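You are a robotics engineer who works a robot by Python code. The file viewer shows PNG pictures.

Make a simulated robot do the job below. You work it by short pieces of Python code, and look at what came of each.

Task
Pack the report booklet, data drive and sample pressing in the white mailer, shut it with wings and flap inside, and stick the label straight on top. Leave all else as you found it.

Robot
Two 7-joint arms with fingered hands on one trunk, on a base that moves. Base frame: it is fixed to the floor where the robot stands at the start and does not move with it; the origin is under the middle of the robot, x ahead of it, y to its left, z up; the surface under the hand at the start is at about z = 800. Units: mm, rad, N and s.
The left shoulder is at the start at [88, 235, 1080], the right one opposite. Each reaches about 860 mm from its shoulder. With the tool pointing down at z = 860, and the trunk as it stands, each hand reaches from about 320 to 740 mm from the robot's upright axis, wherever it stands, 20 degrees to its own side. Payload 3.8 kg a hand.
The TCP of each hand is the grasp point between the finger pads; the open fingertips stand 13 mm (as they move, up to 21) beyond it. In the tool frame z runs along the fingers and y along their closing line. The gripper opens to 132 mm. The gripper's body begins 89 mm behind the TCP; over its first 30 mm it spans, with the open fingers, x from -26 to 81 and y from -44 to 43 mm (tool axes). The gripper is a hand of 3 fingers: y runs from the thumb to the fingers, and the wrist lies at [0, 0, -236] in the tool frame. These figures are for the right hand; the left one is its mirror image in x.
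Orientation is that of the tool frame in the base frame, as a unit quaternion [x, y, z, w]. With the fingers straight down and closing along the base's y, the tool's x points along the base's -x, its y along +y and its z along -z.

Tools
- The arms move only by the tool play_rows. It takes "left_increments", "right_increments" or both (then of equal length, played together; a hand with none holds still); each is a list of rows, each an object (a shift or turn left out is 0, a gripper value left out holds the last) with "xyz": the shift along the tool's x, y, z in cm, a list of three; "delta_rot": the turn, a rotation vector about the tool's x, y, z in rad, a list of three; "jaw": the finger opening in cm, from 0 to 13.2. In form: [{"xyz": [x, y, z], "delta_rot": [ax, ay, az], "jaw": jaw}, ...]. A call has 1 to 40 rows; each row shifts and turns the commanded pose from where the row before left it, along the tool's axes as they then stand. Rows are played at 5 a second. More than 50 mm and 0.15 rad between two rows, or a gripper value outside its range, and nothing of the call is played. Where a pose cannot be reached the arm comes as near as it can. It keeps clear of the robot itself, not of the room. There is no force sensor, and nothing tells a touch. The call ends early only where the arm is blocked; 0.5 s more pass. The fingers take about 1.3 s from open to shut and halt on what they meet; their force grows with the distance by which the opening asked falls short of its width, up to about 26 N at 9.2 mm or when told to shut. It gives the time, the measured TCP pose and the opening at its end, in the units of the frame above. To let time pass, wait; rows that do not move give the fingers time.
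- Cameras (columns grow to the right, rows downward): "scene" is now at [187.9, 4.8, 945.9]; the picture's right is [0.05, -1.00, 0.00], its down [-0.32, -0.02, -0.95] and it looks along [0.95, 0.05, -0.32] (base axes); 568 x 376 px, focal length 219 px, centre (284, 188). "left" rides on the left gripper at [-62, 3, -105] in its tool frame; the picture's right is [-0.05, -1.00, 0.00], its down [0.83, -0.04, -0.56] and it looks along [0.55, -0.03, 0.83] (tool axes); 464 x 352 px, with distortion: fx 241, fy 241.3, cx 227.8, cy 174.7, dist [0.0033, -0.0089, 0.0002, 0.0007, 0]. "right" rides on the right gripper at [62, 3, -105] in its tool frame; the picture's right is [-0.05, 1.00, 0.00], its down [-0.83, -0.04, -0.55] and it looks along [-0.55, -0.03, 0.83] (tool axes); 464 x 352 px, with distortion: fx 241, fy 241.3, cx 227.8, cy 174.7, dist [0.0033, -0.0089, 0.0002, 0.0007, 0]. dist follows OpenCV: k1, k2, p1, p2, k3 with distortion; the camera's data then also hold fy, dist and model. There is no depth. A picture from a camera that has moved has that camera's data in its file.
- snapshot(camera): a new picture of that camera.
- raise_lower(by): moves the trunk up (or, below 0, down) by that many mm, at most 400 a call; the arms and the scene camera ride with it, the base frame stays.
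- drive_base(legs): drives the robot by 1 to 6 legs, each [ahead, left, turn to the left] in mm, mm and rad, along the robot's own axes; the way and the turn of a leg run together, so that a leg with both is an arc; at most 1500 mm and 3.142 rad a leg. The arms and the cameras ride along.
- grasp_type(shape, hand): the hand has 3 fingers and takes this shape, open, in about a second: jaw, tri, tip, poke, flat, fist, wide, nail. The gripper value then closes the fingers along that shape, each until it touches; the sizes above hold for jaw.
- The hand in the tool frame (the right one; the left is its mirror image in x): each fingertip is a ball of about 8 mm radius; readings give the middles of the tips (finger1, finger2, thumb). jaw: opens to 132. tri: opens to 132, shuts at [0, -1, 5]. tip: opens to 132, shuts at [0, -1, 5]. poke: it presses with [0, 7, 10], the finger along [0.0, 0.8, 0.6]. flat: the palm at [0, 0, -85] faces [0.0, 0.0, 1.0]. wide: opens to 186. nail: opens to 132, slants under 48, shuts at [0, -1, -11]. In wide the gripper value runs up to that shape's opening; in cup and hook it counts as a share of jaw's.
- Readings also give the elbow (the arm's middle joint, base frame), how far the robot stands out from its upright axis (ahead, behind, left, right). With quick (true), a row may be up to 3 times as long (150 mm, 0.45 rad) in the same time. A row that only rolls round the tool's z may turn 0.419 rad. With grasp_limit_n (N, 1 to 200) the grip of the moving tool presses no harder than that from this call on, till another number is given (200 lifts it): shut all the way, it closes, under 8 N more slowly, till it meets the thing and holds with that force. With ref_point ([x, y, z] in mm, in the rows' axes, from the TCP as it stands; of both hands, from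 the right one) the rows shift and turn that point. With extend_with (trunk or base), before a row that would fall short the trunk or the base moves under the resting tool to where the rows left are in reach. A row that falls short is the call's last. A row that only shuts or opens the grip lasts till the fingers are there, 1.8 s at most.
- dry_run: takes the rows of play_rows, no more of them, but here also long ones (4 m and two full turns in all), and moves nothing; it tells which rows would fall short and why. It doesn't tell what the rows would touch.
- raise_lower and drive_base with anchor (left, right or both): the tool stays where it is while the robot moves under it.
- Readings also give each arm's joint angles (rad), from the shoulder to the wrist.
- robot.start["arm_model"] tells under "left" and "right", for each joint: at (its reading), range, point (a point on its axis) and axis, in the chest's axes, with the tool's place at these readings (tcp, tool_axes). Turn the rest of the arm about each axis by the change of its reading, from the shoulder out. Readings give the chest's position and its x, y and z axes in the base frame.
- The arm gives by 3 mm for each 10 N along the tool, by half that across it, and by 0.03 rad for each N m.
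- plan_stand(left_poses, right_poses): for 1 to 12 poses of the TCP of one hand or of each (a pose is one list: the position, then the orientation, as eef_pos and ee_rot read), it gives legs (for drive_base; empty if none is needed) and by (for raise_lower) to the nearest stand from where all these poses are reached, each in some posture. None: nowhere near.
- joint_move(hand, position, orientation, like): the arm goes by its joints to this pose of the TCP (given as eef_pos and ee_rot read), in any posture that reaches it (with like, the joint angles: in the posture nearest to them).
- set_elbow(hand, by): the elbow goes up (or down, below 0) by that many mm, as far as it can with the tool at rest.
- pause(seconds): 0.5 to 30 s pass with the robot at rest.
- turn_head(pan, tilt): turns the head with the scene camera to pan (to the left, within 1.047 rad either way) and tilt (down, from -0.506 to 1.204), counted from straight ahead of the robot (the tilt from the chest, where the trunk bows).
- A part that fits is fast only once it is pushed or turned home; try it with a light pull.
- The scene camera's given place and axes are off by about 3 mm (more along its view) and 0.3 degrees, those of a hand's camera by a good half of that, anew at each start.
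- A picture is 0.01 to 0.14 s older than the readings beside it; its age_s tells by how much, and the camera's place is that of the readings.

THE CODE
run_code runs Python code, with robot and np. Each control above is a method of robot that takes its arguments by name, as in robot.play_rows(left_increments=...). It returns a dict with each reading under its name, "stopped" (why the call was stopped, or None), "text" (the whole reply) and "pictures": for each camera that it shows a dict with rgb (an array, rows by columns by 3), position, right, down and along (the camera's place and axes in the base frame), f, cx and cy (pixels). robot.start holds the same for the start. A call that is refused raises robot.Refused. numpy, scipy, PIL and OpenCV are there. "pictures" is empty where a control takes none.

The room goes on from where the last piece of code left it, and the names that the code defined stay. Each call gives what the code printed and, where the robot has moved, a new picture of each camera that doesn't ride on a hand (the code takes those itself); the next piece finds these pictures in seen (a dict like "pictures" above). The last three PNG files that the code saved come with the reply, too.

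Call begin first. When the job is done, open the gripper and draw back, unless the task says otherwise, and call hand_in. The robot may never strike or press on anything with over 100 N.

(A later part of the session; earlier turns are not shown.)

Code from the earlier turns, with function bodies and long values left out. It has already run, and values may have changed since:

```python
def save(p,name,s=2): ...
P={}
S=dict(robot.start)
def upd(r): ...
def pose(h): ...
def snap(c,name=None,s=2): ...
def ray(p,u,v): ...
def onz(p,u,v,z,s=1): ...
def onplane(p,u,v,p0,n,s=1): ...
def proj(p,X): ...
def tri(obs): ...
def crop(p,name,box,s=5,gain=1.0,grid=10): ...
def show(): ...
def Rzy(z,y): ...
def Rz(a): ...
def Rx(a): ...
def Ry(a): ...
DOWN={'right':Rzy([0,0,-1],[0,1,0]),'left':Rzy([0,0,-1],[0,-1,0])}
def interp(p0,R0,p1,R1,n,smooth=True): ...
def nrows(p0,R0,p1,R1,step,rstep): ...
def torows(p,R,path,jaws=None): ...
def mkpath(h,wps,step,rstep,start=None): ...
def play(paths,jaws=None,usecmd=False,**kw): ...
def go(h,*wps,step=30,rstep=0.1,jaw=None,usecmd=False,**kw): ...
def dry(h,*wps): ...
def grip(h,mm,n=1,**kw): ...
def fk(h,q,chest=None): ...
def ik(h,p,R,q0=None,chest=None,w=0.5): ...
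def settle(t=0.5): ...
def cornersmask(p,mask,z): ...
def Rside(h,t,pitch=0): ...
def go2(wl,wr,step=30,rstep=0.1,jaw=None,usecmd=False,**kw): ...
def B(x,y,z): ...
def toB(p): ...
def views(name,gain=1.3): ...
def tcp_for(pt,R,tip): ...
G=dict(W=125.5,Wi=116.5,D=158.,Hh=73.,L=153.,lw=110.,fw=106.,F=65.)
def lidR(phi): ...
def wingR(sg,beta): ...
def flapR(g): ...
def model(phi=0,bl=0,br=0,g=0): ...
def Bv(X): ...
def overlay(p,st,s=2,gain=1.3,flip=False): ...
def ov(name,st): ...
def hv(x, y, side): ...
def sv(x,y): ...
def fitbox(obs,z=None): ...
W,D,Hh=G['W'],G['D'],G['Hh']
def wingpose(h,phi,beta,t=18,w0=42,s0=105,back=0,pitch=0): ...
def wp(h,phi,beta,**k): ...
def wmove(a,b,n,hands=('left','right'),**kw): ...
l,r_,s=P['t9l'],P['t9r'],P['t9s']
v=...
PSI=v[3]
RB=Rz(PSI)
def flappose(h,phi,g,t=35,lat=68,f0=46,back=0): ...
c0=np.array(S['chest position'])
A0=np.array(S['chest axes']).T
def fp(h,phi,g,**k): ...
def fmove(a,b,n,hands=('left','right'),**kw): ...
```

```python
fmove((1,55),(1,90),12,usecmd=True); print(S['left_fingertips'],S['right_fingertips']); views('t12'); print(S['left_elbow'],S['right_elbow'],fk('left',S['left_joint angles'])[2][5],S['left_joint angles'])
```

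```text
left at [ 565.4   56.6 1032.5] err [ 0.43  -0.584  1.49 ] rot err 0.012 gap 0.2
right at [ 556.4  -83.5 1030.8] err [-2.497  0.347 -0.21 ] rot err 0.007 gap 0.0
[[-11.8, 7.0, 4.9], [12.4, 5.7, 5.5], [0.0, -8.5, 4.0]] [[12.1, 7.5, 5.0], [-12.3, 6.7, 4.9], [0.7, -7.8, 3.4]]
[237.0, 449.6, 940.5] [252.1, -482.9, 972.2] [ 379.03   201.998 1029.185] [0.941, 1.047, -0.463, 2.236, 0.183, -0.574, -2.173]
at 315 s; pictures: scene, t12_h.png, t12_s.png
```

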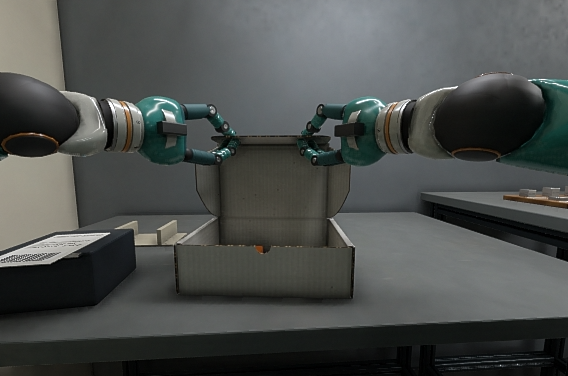

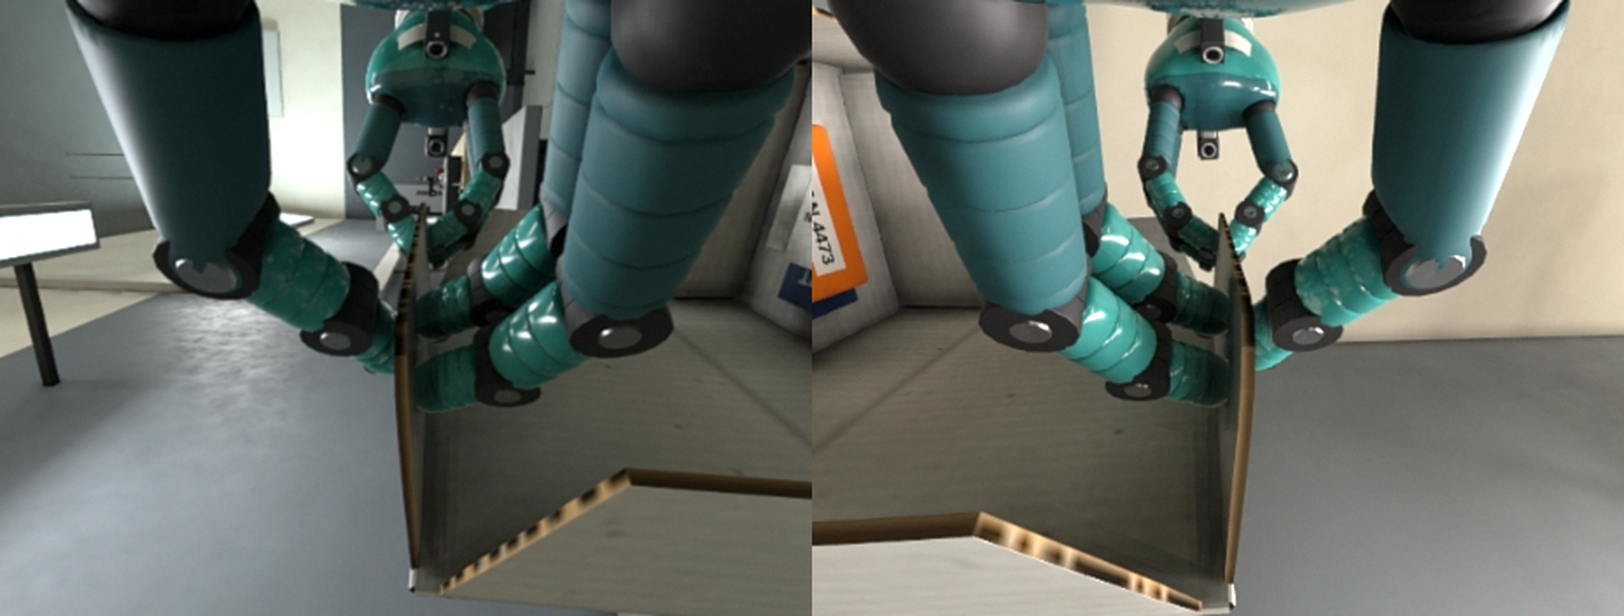

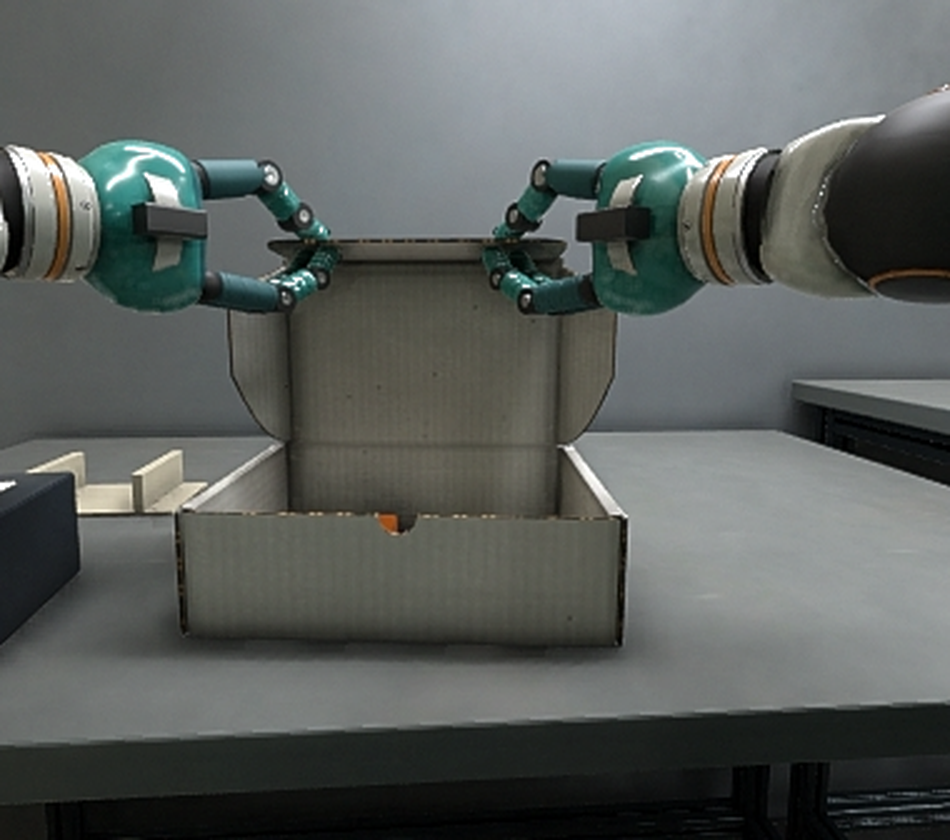

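```python
fmove((1,90),(0,109),8,usecmd=True); views('t13'); print(S['left_elbow'],fk('left',S['left_joint angles'])[2][5])
fmove((0,109),(0,68),12,usecmd=True)
r=upd(robot.play_rows(left_increments=[{'jaw':j} for j in (1,2,3,4)]+[{},{}],right_increments=[{'jaw':j} for j in (1,2,3,4)]+[{},{}]))
go2([fp('left',0,68,back=70)],[fp('right',0,68,back=70)],step=14); settle(); views('t14'); show()
```

```text
left at [ 569.4   55.8 1017.9] err [-0.96  -1.152  1.224] rot err 0.010 gap 0.2
right at [ 563.9  -84.9 1016.7] err [-0.388 -0.821  0.024] rot err 0.009 gap 0.0
[202.7, 411.9, 863.8] [391.493 200.418 957.546]
left at [ 570.    56.1 1051.6] err [-0.866 -0.83   2.226] rot err 0.010 gap 0.2
right at [ 562.9  -85.1 1050.1] err [-1.893 -0.999  0.726] rot err 0.003 gap 0.0
left at [ 520.6  100.3 1070.9] err [1.123 0.969 0.046] rot err 0.005 gap 39.7
right at [ 508.  -121.5 1069.8] err [-1.95   0.427 -1.054] rot err 0.004 gap 39.6
left [ 520.8  100.4 1071. ] x [-0.569 -0.794  0.213] y [-0.372  0.018 -0.928] z [ 0.733 -0.607 -0.306] gap 39.7 q [1.154, 1.499, -0.433, 2.363, 0.923, -0.705, -2.077]
right [ 507.9 -121.4 1069.9] x [ 0.499 -0.839 -0.215] y [-0.372  0.017 -0.928] z [ 0.782  0.543 -0.304] gap 39.6 q [1.475, 1.412, -0.756, 2.405, 0.724, -0.834, -1.831]
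t 326.1 base [-25.3, -15.0, -0.036] trunk [-390.0, 92.0]
at 326 s; pictures: scene, t13_s.png, t14_h.png, t14_s.png
```

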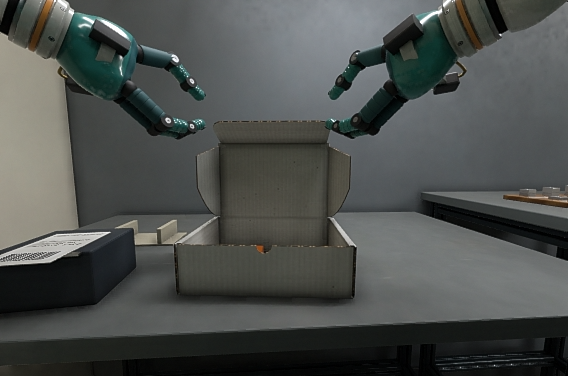

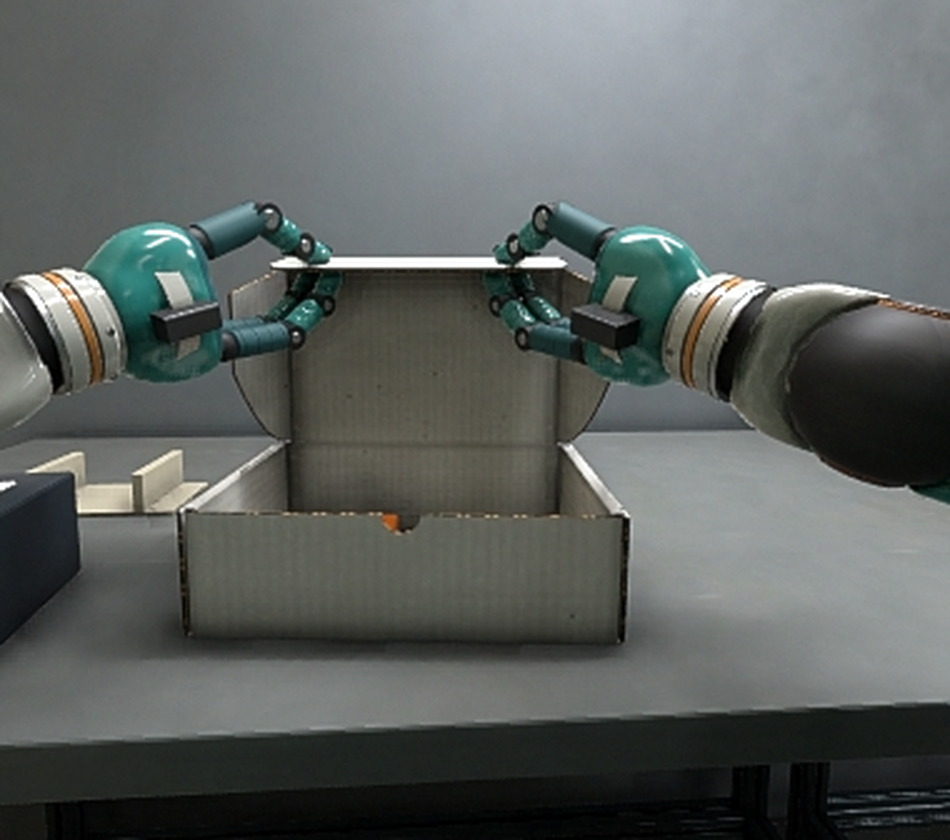

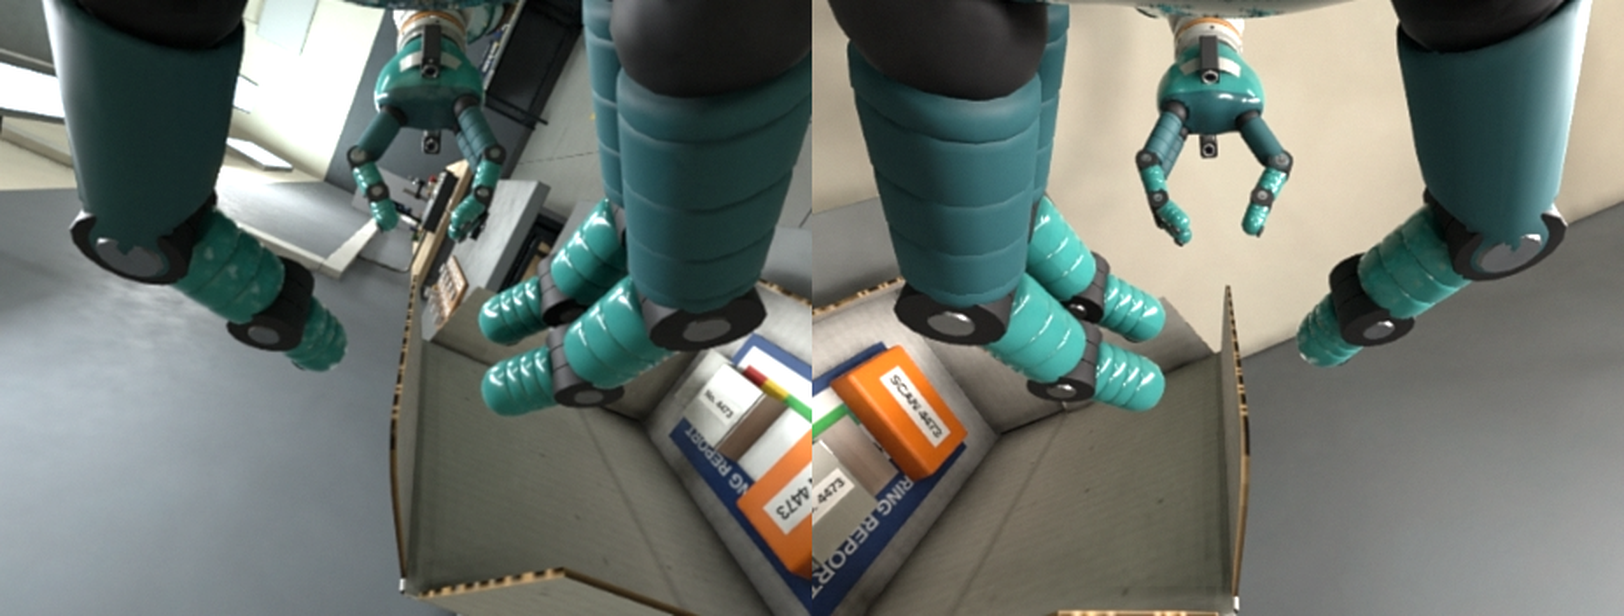

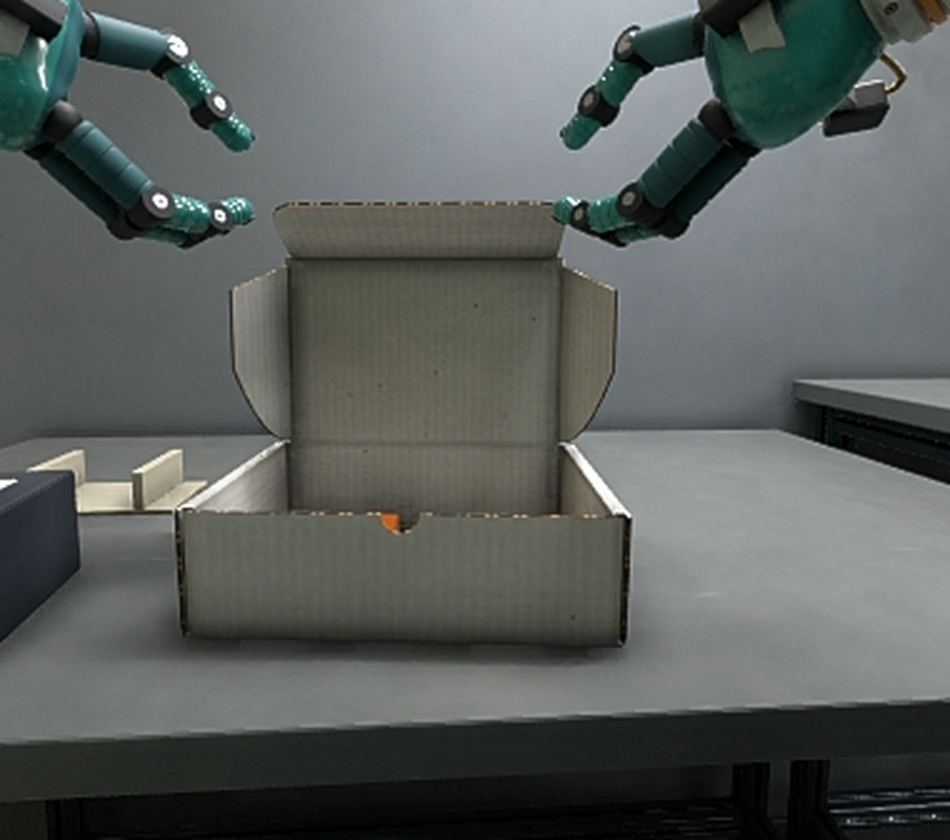

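```python
def wp(h,phi,beta,**k): return wingpose(h,phi,beta,**{**dict(t=37,w0=44,s0=100),**k})
go2([([520,160,1060],None)],[([508,-190,1060],None)],step=20)
r=upd(robot.drive_base(legs=[[-55,0,0]]))
go2([wp('left',0,65,back=75)],[wp('right',0,65,back=75)],step=20,jaw=45); settle(); views('t15'); show()
for h in('left','right'):
    q=None
    for phi,beta,back in [(0,65,0),(0,94,0),(20,94,0),(40,94,0),(53,94,0),(53,94,70)]:
        p,R=wp(h,phi,beta,back=back); q,e,er=ik(h,p,R,q); pts=fk(h,q)[2]
        print(phi,beta,p,q,round(e,1),round(er,3),'elbow',pts[3].round(),'wrist',pts[5].round())
    dry(h,*[wp(h,a,b,back=c) for a,b,c in [(0,65,0),(0,94,0),(20,94,0),(40,94,0),(53,94,0),(53,94,70)]])
ov('t15',(0,65,65,65))
```

```text
left at [ 519.   157.3 1059.6] err [-1.  -2.7 -0.4] rot err 0.008 gap 39.7
right at [ 508.5 -191.5 1059.6] err [ 0.5 -1.5 -0.4] rot err 0.000 gap 39.6
left at [ 535.1  137.1 1040.7] err [ 0.785 -0.258 -0.14 ] rot err 0.003 gap 45.4
right at [ 519.9 -158.9 1040. ] err [-1.565  2.189 -0.84 ] rot err 0.005 gap 44.4
left [ 535.4  137.1 1040.5] x [ 0.708 -0.371  0.601] y [-0.462 -0.887 -0.003] z [ 0.534 -0.276 -0.799] gap 45.4 q [1.59, 1.131, -0.538, 1.857, 1.283, -1.553, -1.038]
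right [ 520.  -159.1 1040.1] x [-0.735 -0.31  -0.603] y [-0.385  0.923 -0.005] z [ 0.558  0.228 -0.798] gap 44.4 q [1.738, 1.091, -0.728, 1.876, 1.269, -1.513, -0.881]
t 332.9 base [-80.9, -16.9, -0.03] trunk [-388.0, 94.0]
0 65 [574.364 116.541 980.943] [ 1.539  1.032 -0.622  1.754  1.159 -1.438 -1.079] 0.0 0.0 elbow [ 281.  398. 1047.] wrist [ 448.  182. 1170.]
0 94 [569.36   93.691 980.943] [ 1.656  0.85  -0.733  1.774  0.859 -1.744 -0.486] 0.0 0.0 elbow [ 314.  339. 1049.] wrist [ 427.   90. 1170.]
20 94 [536.767  95.094 958.771] [ 1.455  0.921 -0.812  2.15   0.436 -1.67  -0.266] 0.0 0.0 elbow [ 285.  376. 1003.] wrist [ 339.   94. 1088.]
40 94 [513.716  96.087 926.778] [ 1.261  0.922 -1.02   2.272 -0.186 -1.59  -0.086] 0.0 0.0 elbow [253. 392. 952.] wrist [284.  96. 980.]
53 94 [505.225  96.453 902.509] [ 1.161  0.89  -1.169  2.189 -0.61  -1.532  0.063] 0.0 0.0 elbow [233. 393. 922.] wrist [269.  97. 903.]
53 94 [435.225  96.525 902.591] [ 1.08   0.871 -1.239  2.374 -0.743 -1.697 -0.017] 0.0 0.0 elbow [215. 395. 901.] wrist [199.  97. 903.]
every row is in reach
left fingertips at the last pose, as now bent (base frame): [[439.0, 66.0, 893.0], [439.0, 67.0, 917.0], [438.0, 129.0, 902.0]]
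0 65 [ 563.155 -143.791  980.943] [ 1.678  0.991 -0.807  1.752  1.149 -1.395 -0.926] 0.0 0.0 elbow [ 271. -431. 1071.] wrist [ 432. -198. 1170.]
0 94 [ 560.134 -120.596  980.943] [ 1.793  0.788 -0.906  1.715  0.9   -1.712 -0.348] 0.0 0.0 elbow [ 305. -365. 1077.] wrist [ 419. -105. 1170.]
20 94 [ 527.54  -119.193  958.771] [ 1.644  0.841 -1.02   2.083  0.464 -1.712 -0.1  ] 0.0 0.0 elbow [ 288. -392. 1036.] wrist [ 330. -101. 1088.]
40 94 [ 504.489 -118.201  926.778] [ 1.51   0.819 -1.268  2.197 -0.124 -1.74   0.08 ] 0.0 0.0 elbow [ 273. -397.  989.] wrist [275. -98. 980.]
53 94 [ 495.999 -117.835  902.509] [ 1.438  0.773 -1.443  2.114 -0.504 -1.751  0.197] 0.0 0.0 elbow [ 263. -391.  959.] wrist [261. -98. 903.]
53 94 [ 426.251 -111.89   902.591] [ 1.391  0.721 -1.516  2.285 -0.62  -1.962  0.118] 0.0 0.0 elbow [ 257. -381.  938.] wrist [191. -92. 903.]
every row is in reach
right fingertips at the last pose, as now bent (base frame): [[435.0, -83.0, 894.0], [436.0, -84.0, 918.0], [429.0, -145.0, 903.0]]
at 333 s; pictures: scene, t15_s.png, ov_h.png, ov_s.png
```

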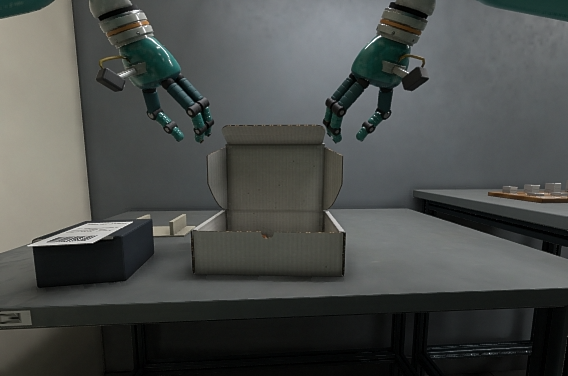

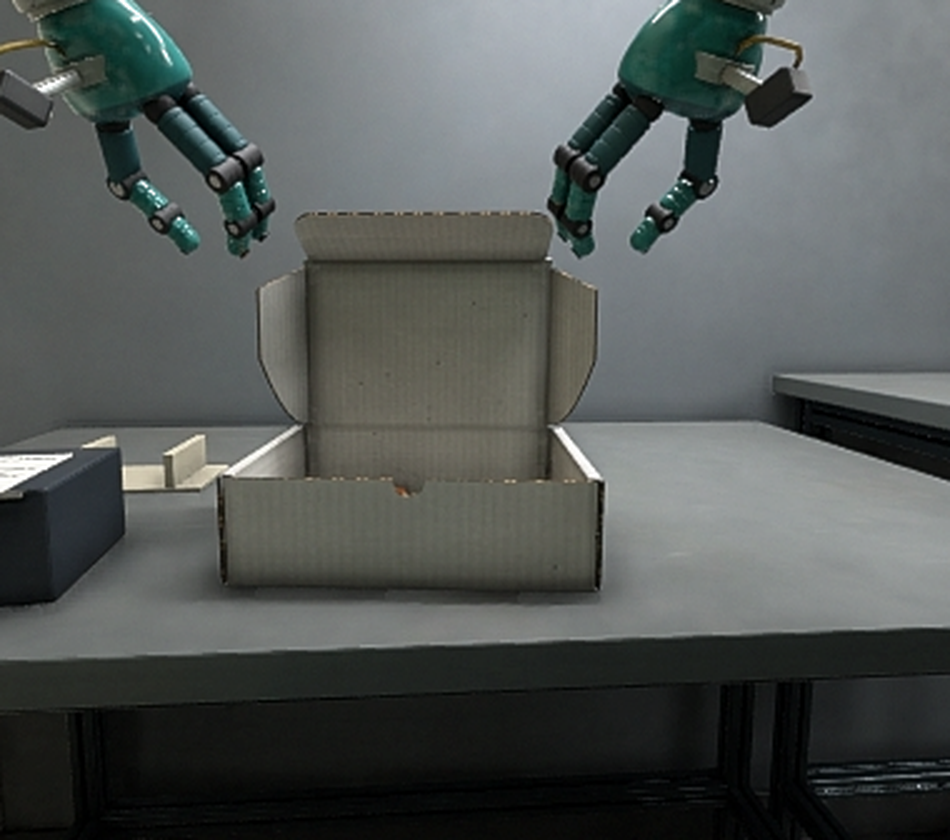

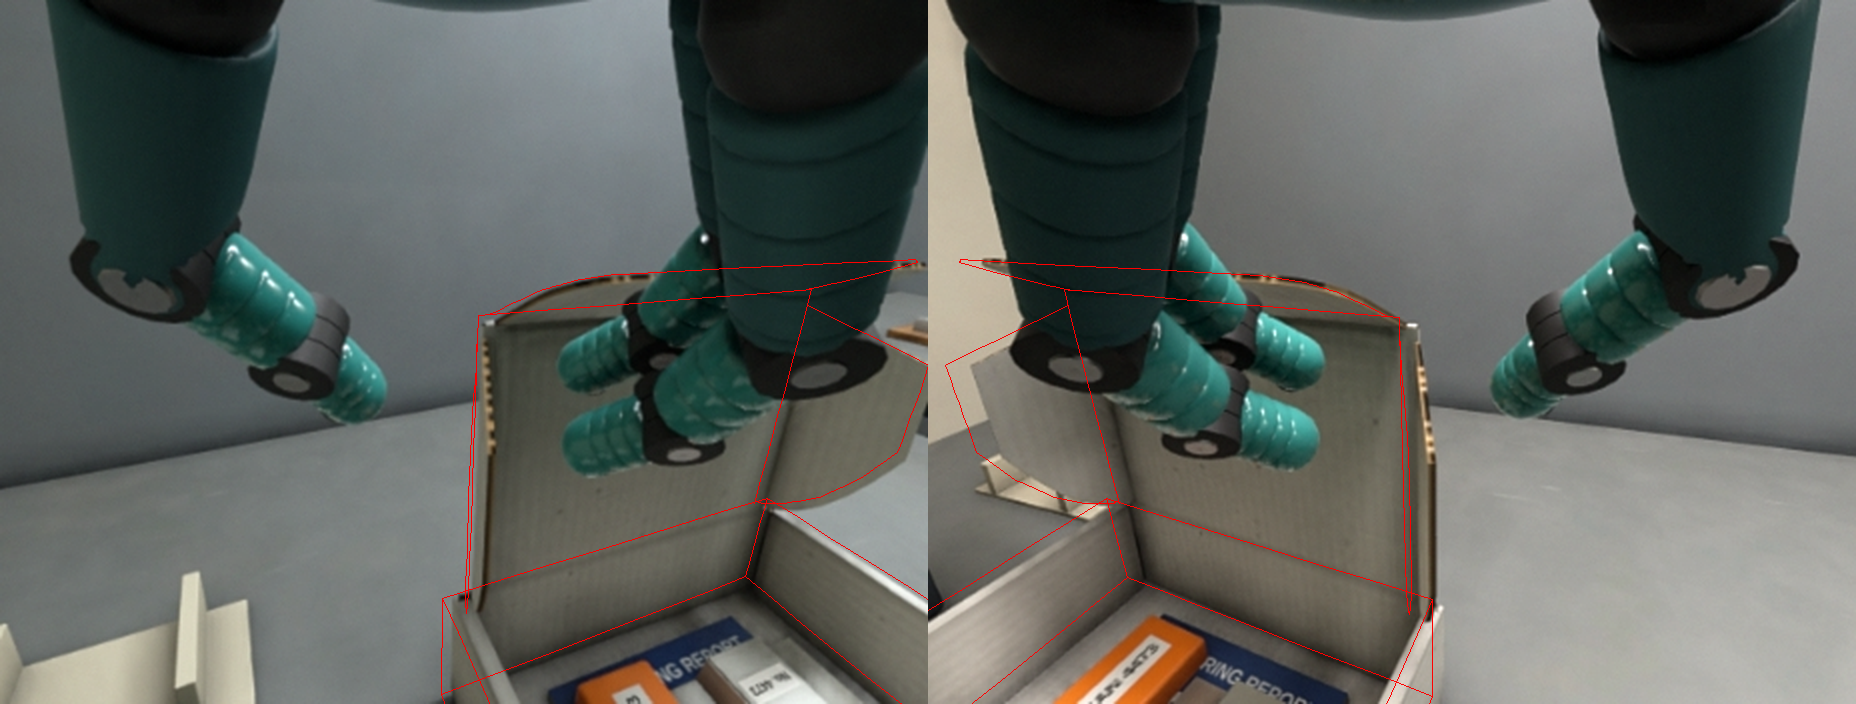

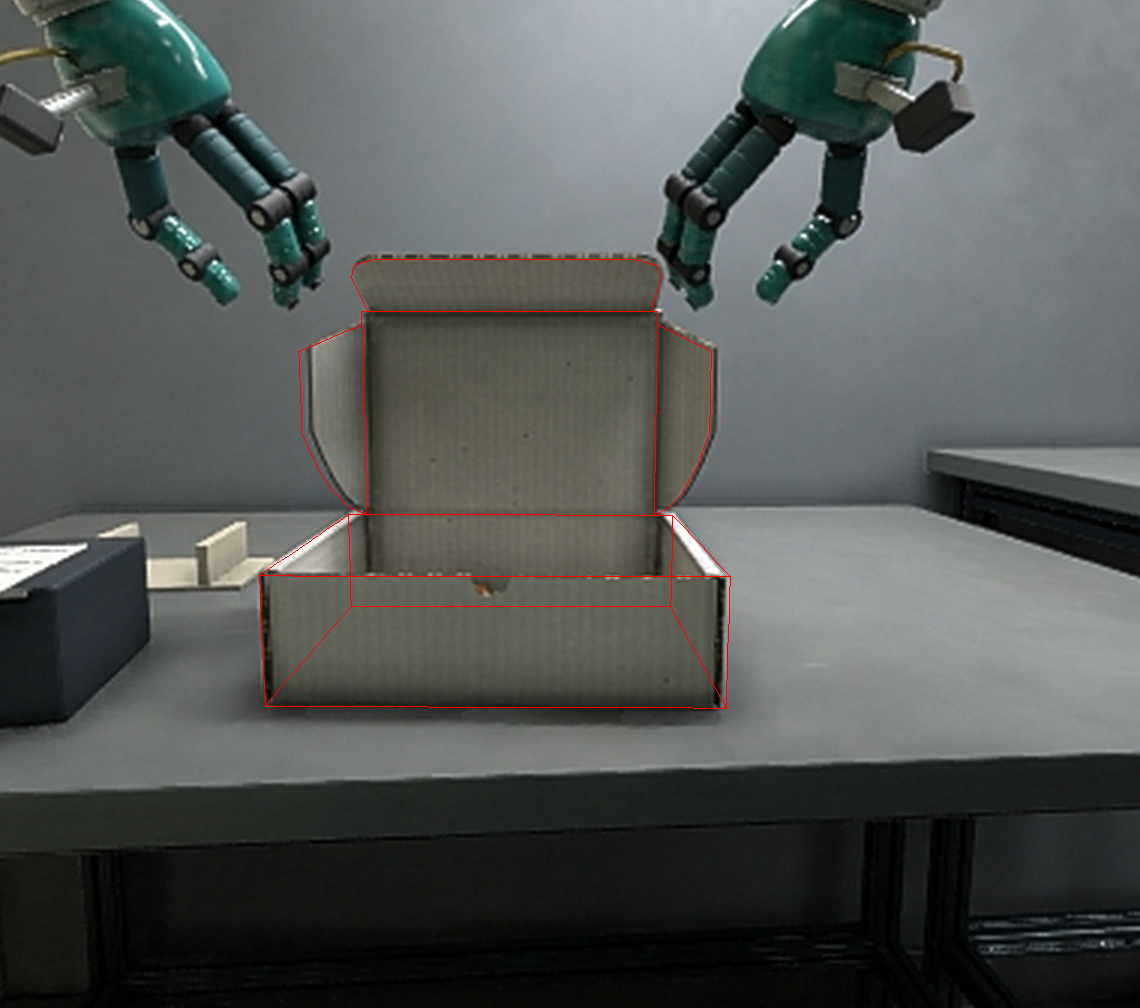

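```python
def ovh(x,y):
    x=x-928 if x>=928 else x; return 464-x/2-0.5,352-y/2-0.5
def ovs(x,y): return (x+312)/3-0.5,(y+120)/3-0.5
l,r_,s=P['t15l'],P['t15r'],P['t15s']
v=fitbox([(l,ovh(484,322),(0,112,155),1),(l,ovh(452,600),(1,W,0),1),(l,ovh(748,580),(-3,-116,-70),.7),
 (r_,ovh(1418,325),(0,-112,155),1),(r_,ovh(1443,606),(1,-W,0),1),(r_,ovh(1142,577),(-3,116,-70),.7),
 (s,ovs(262,572),(-D,W,0),.7),(s,ovs(728,577),(-D,-W,0),.7)])
H0=v[:3]; PSI=v[3]; RB=Rz(PSI)
go2([wp('left',0,66,back=30)],[wp('right',0,64,back=30)],step=12)
go2([wp('left',0,66)],[wp('right',0,64)],step=8,jaw=25)
views('t16')
```

```text
[614.241 -21.251 874.041  -0.053] [-0.4  0.9  0.8  2.4  1.  -0.5  1.9 -0.2  0.1 -0.1  0.4 -2.5  1.9  1.9  2.1  1.3  0. ]
left at [ 560.2  119.9 1002.6] err [-0.969  1.276  1.006] rot err 0.005 gap 45.4
right at [ 550.6 -158.8 1004.1] err [ 3.023 -1.932  2.506] rot err 0.004 gap 44.4
left at [577.  108.3 978.5] err [-0.252 -2.121  0.865] rot err 0.003 gap 22.5
right at [ 562.  -150.7  977.4] err [-2.198 -0.881 -0.235] rot err 0.004 gap 22.6
at 336 s; pictures: scene, t16_h.png, t16_s.png
```

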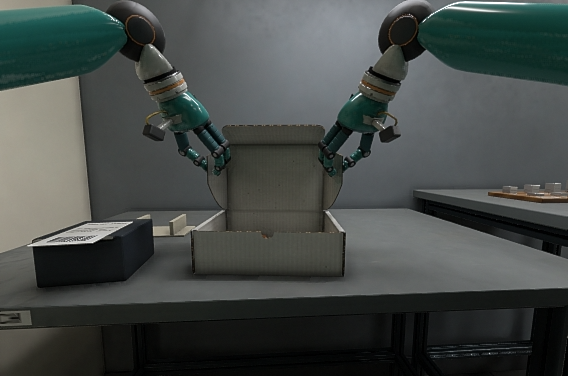

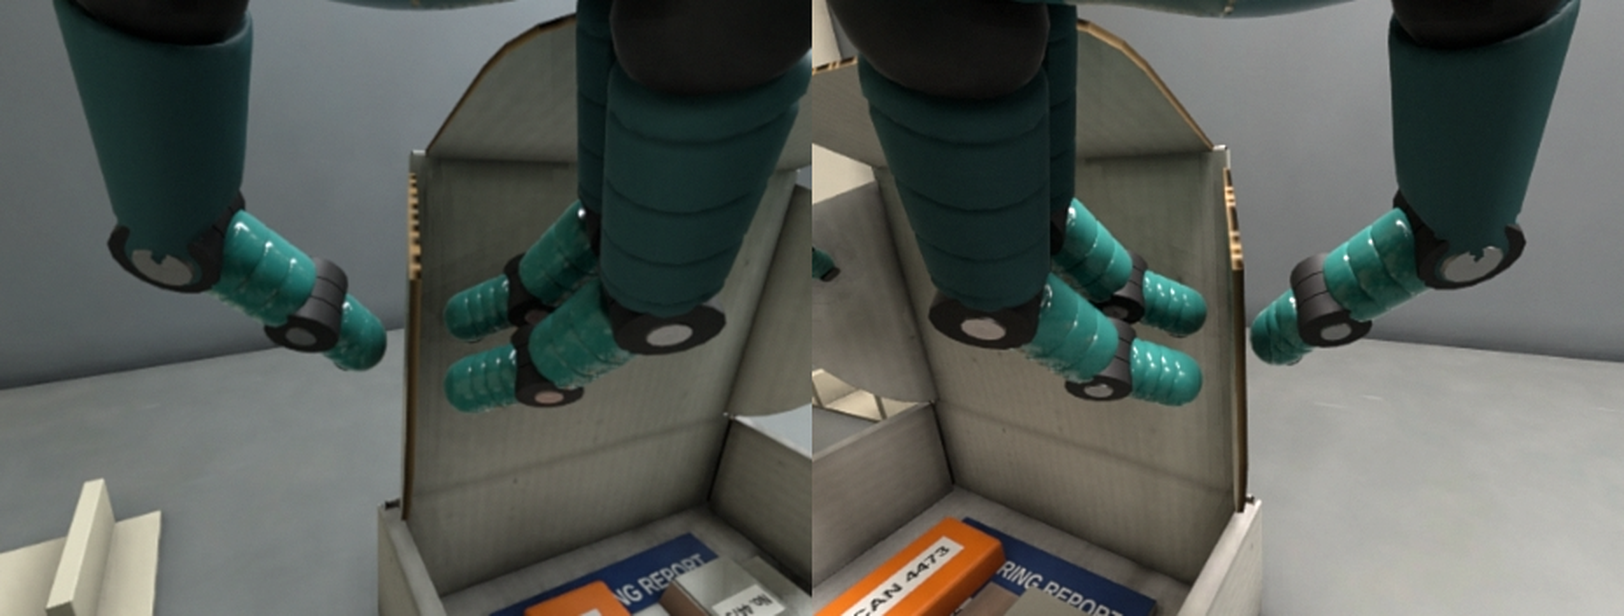

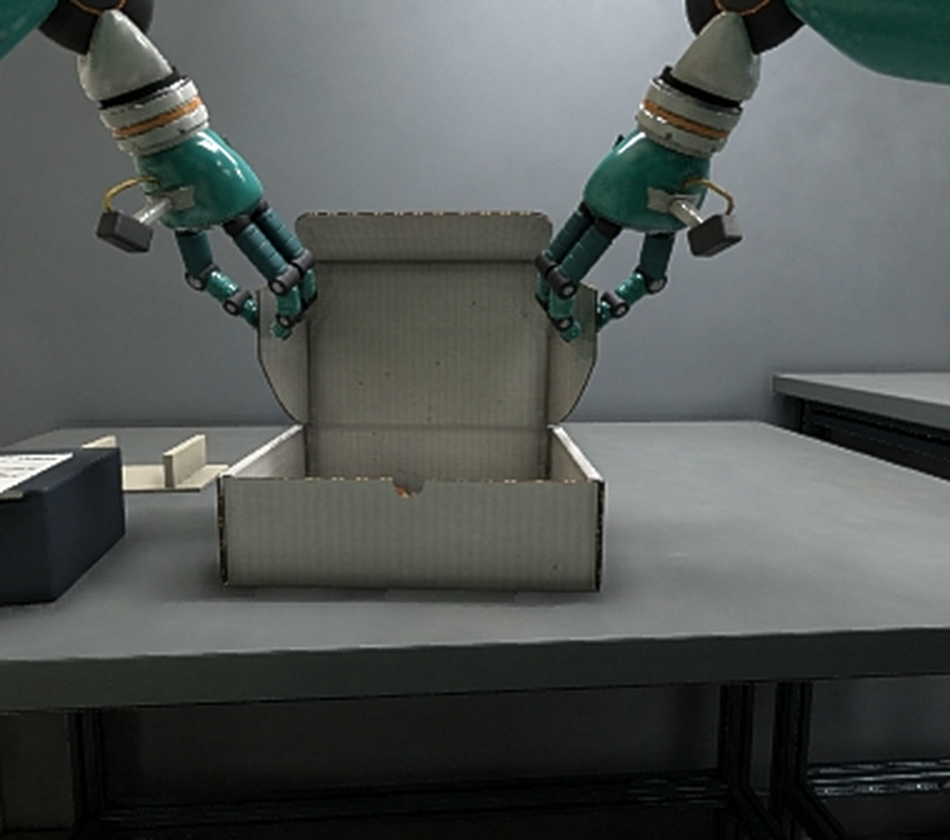

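```python
r=upd(robot.play_rows(left_increments=[{'jaw':0},{},{}],right_increments=[{'jaw':0},{},{}],grasp_limit_n=15))
wmove((0,65),(0,97),10,usecmd=True); views('t17')
wmove((0,97),(25,97),10,usecmd=True); views('t18'); print(S['left_elbow'],S['right_elbow'])
```

```text
left at [572.6  84.6 977.3] err [ 0.071 -1.307 -0.335] rot err 0.007 gap 0.0
right at [ 559.6 -122.4  977. ] err [-1.886  1.025 -0.635] rot err 0.006 gap 0.0
left at [534.1  87.2 949.6] err [ 0.959 -0.784  1.238] rot err 0.009 gap 0.1
right at [ 520.5 -119.3  948.8] err [-1.598  2.047  0.438] rot err 0.009 gap 0.0
[288.4, 371.4, 999.1] [293.0, -390.4, 1032.2]
at 343 s; pictures: scene, t17_s.png, t18_h.png, t18_s.png
```

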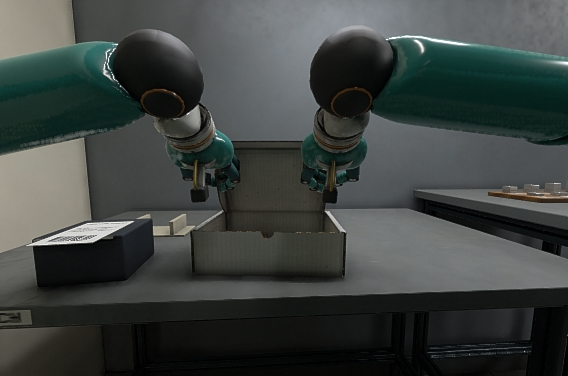

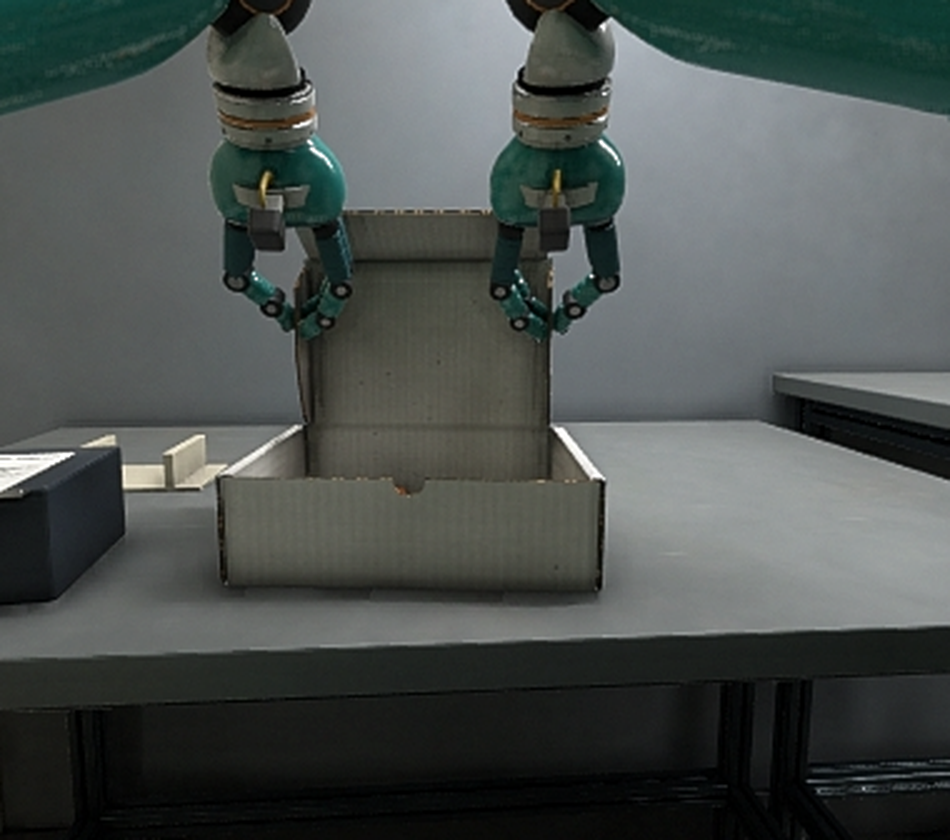

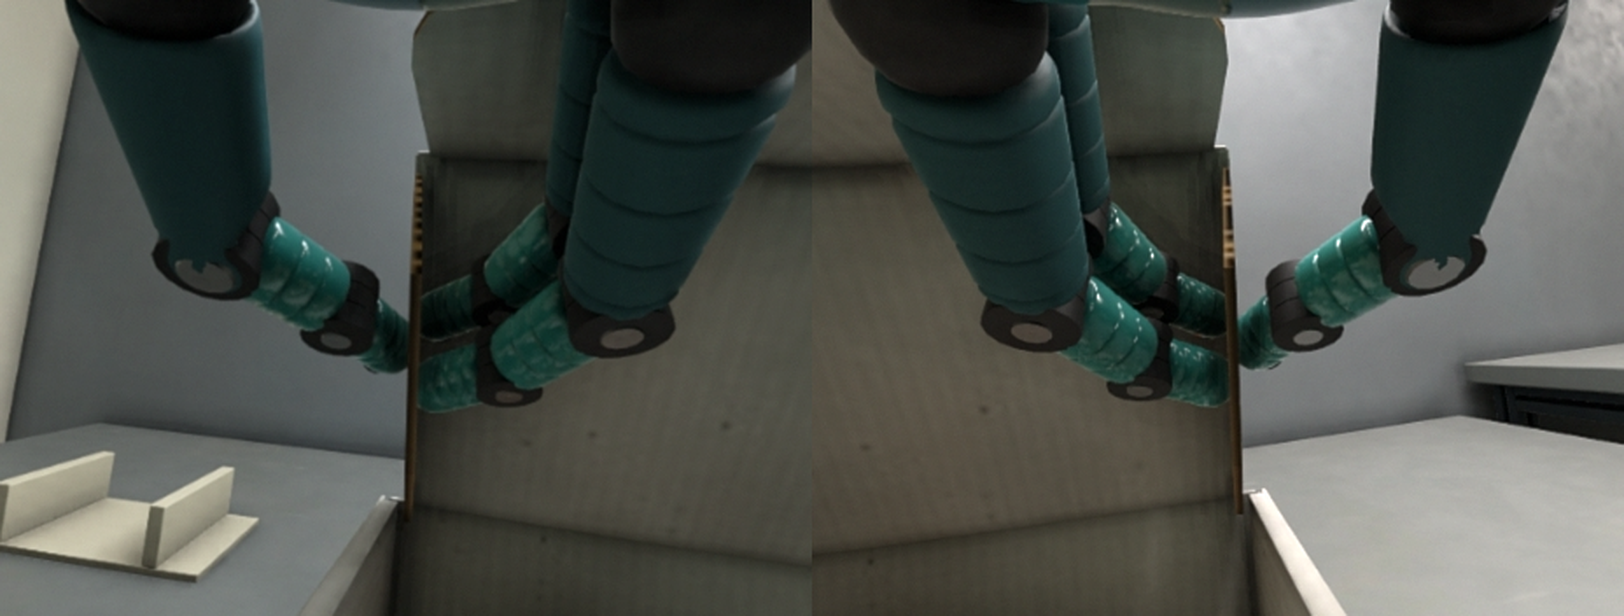

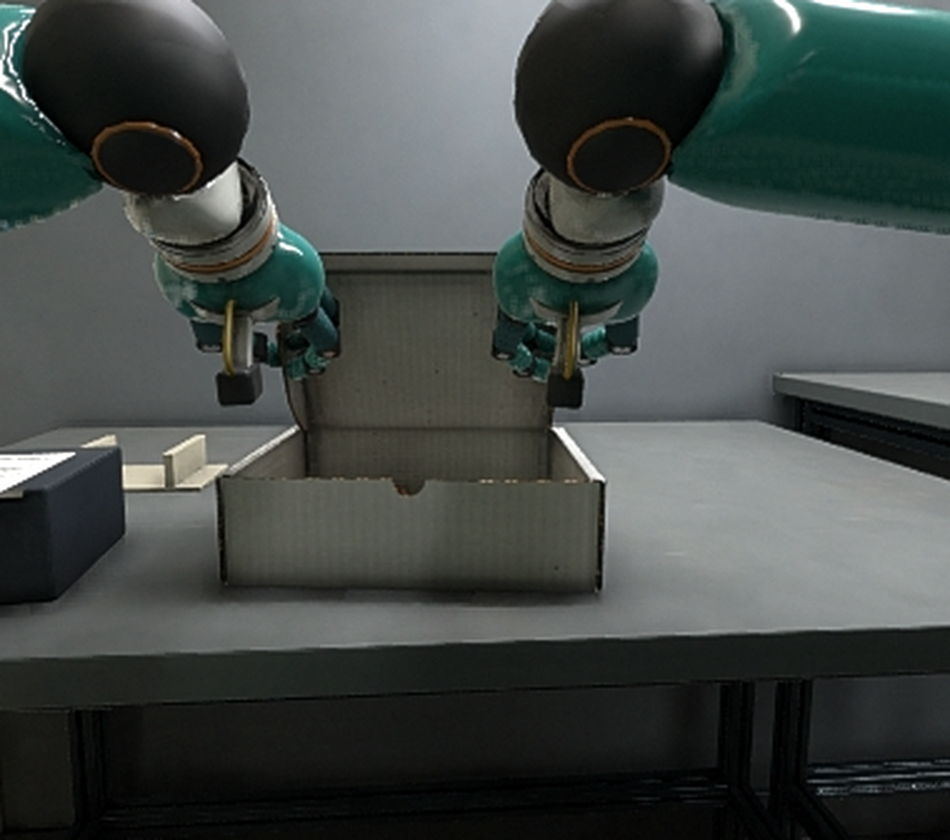

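```python
wmove((25,97),(50,95),12,usecmd=True); settle(); views('t19'); print(S['left_elbow'],S['right_elbow']); show()
```

```text
left at [510.4  88.5 904.1] err [ 0.638 -2.339 -0.919] rot err 0.006 gap 0.3
right at [ 497.5 -120.   905.4] err [-1.049  1.727  0.381] rot err 0.008 gap 0.0
[247.6, 383.7, 937.5] [271.7, -388.1, 975.1]
left [510.4  88.6 903.9] x [0.054 0.072 0.996] y [ 0.006 -0.997  0.072] z [ 0.999  0.002 -0.054] gap 0.3 q [1.244, 0.887, -1.208, 2.187, -0.499, -1.576, 0.091]
right [ 497.5 -120.   905.2] x [-0.05   0.071 -0.996] y [0.115 0.991 0.065] z [ 0.992 -0.111 -0.057] gap 0.0 q [1.501, 0.78, -1.466, 2.126, -0.387, -1.789, 0.236]
t 346.3 base [-81.0, -16.9, -0.03] trunk [-388.0, 94.0]
at 346 s; pictures: scene, t19_h.png, t19_s.png
```

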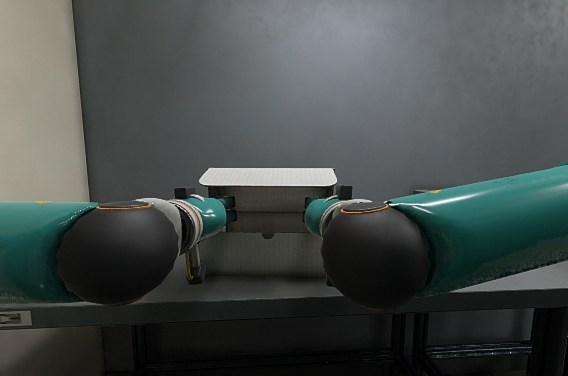

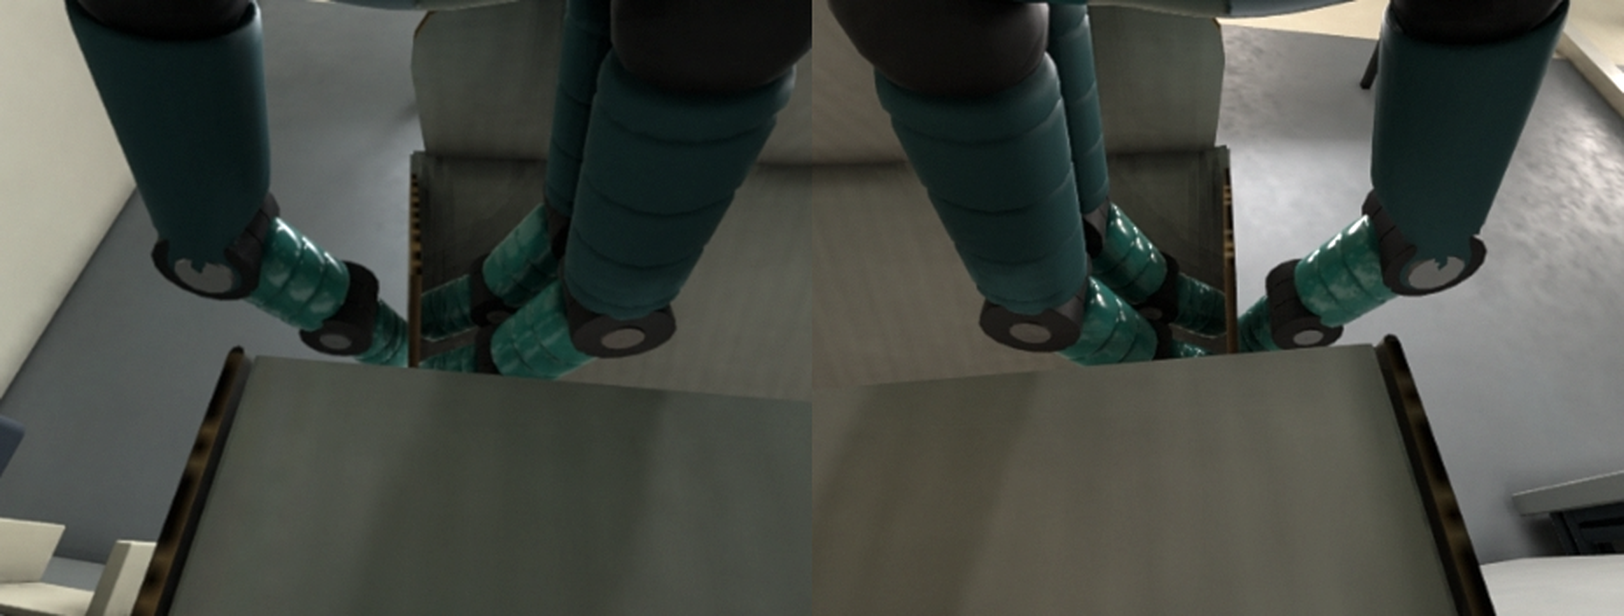

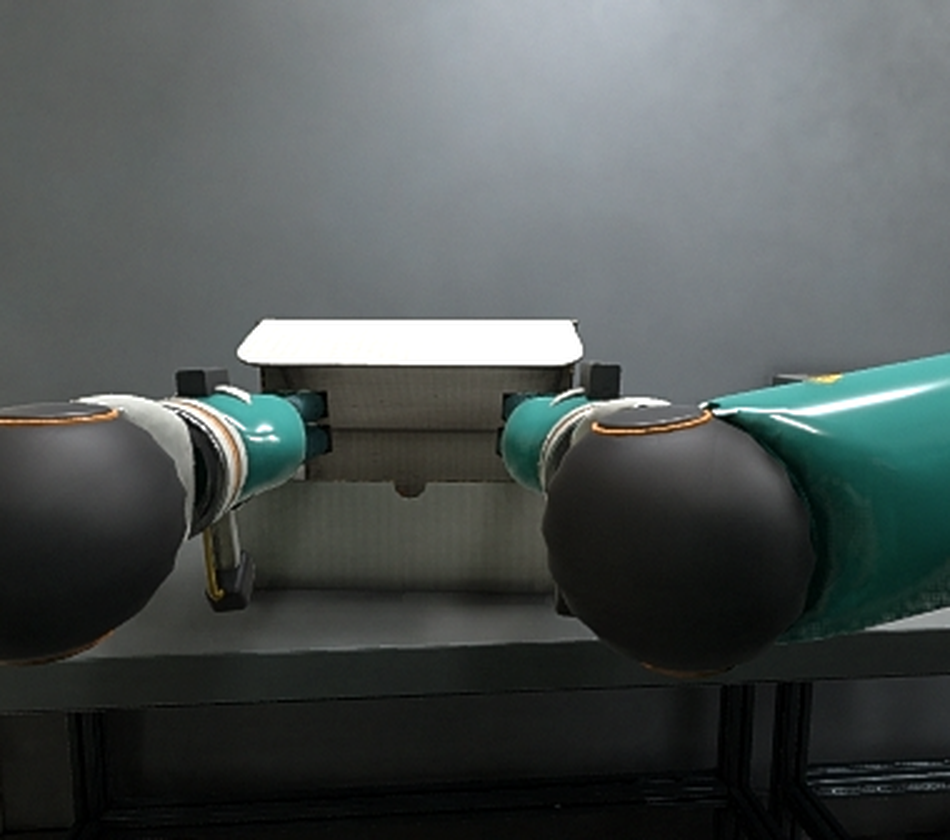

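```python
grip('right',20,3)
go('right',wp('right',49,94,back=80),step=10,usecmd=True)
p,R=pose('right'); go('right',(p+[0,-110,20],R),step=20)
Rc=RB*Ry(-np.radians(20))*DOWN['right']
def lidpt(phi,s,lat=0,off=0): return Bv(lidR(phi).apply([off,lat,s])+[-1,0,0])
go('right',([470,-230,1040],Rc),jaw=10); views('t20'); show()
```

```text
right gap 20.6 [[12.5, 17.9, 4.5], [-12.1, 18.3, 6.9], [0.2, -19.4, 3.7]]
right at [ 418.1 -112.7  912.5] err [-1.474  2.311 -0.035] rot err 0.004 gap 20.0
right at [ 420.  -225.   932.9] err [ 1.9 -2.3  0.4] rot err 0.003 gap 20.0
right at [ 420.5 -224.   933. ] err [ -49.5    6.  -107. ] rot err 1.144 gap 9.6
left [509.7  89.  904.1] x [0.054 0.071 0.996] y [ 0.008 -0.997  0.071] z [ 0.999  0.004 -0.054] gap 0.5 q [1.246, 0.888, -1.208, 2.19, -0.497, -1.576, 0.089]
right [ 420.5 -224.   933. ] x [-0.075  0.056 -0.996] y [0.102 0.994 0.048] z [ 0.992 -0.098 -0.08 ] gap 9.6 q [0.351, 0.096, -0.227, 2.512, -0.48, -0.986, -1.159]
t 352.8 base [-81.0, -16.8, -0.03] trunk [-388.0, 94.0]
at 353 s; pictures: scene, t20_h.png, t20_s.png
```

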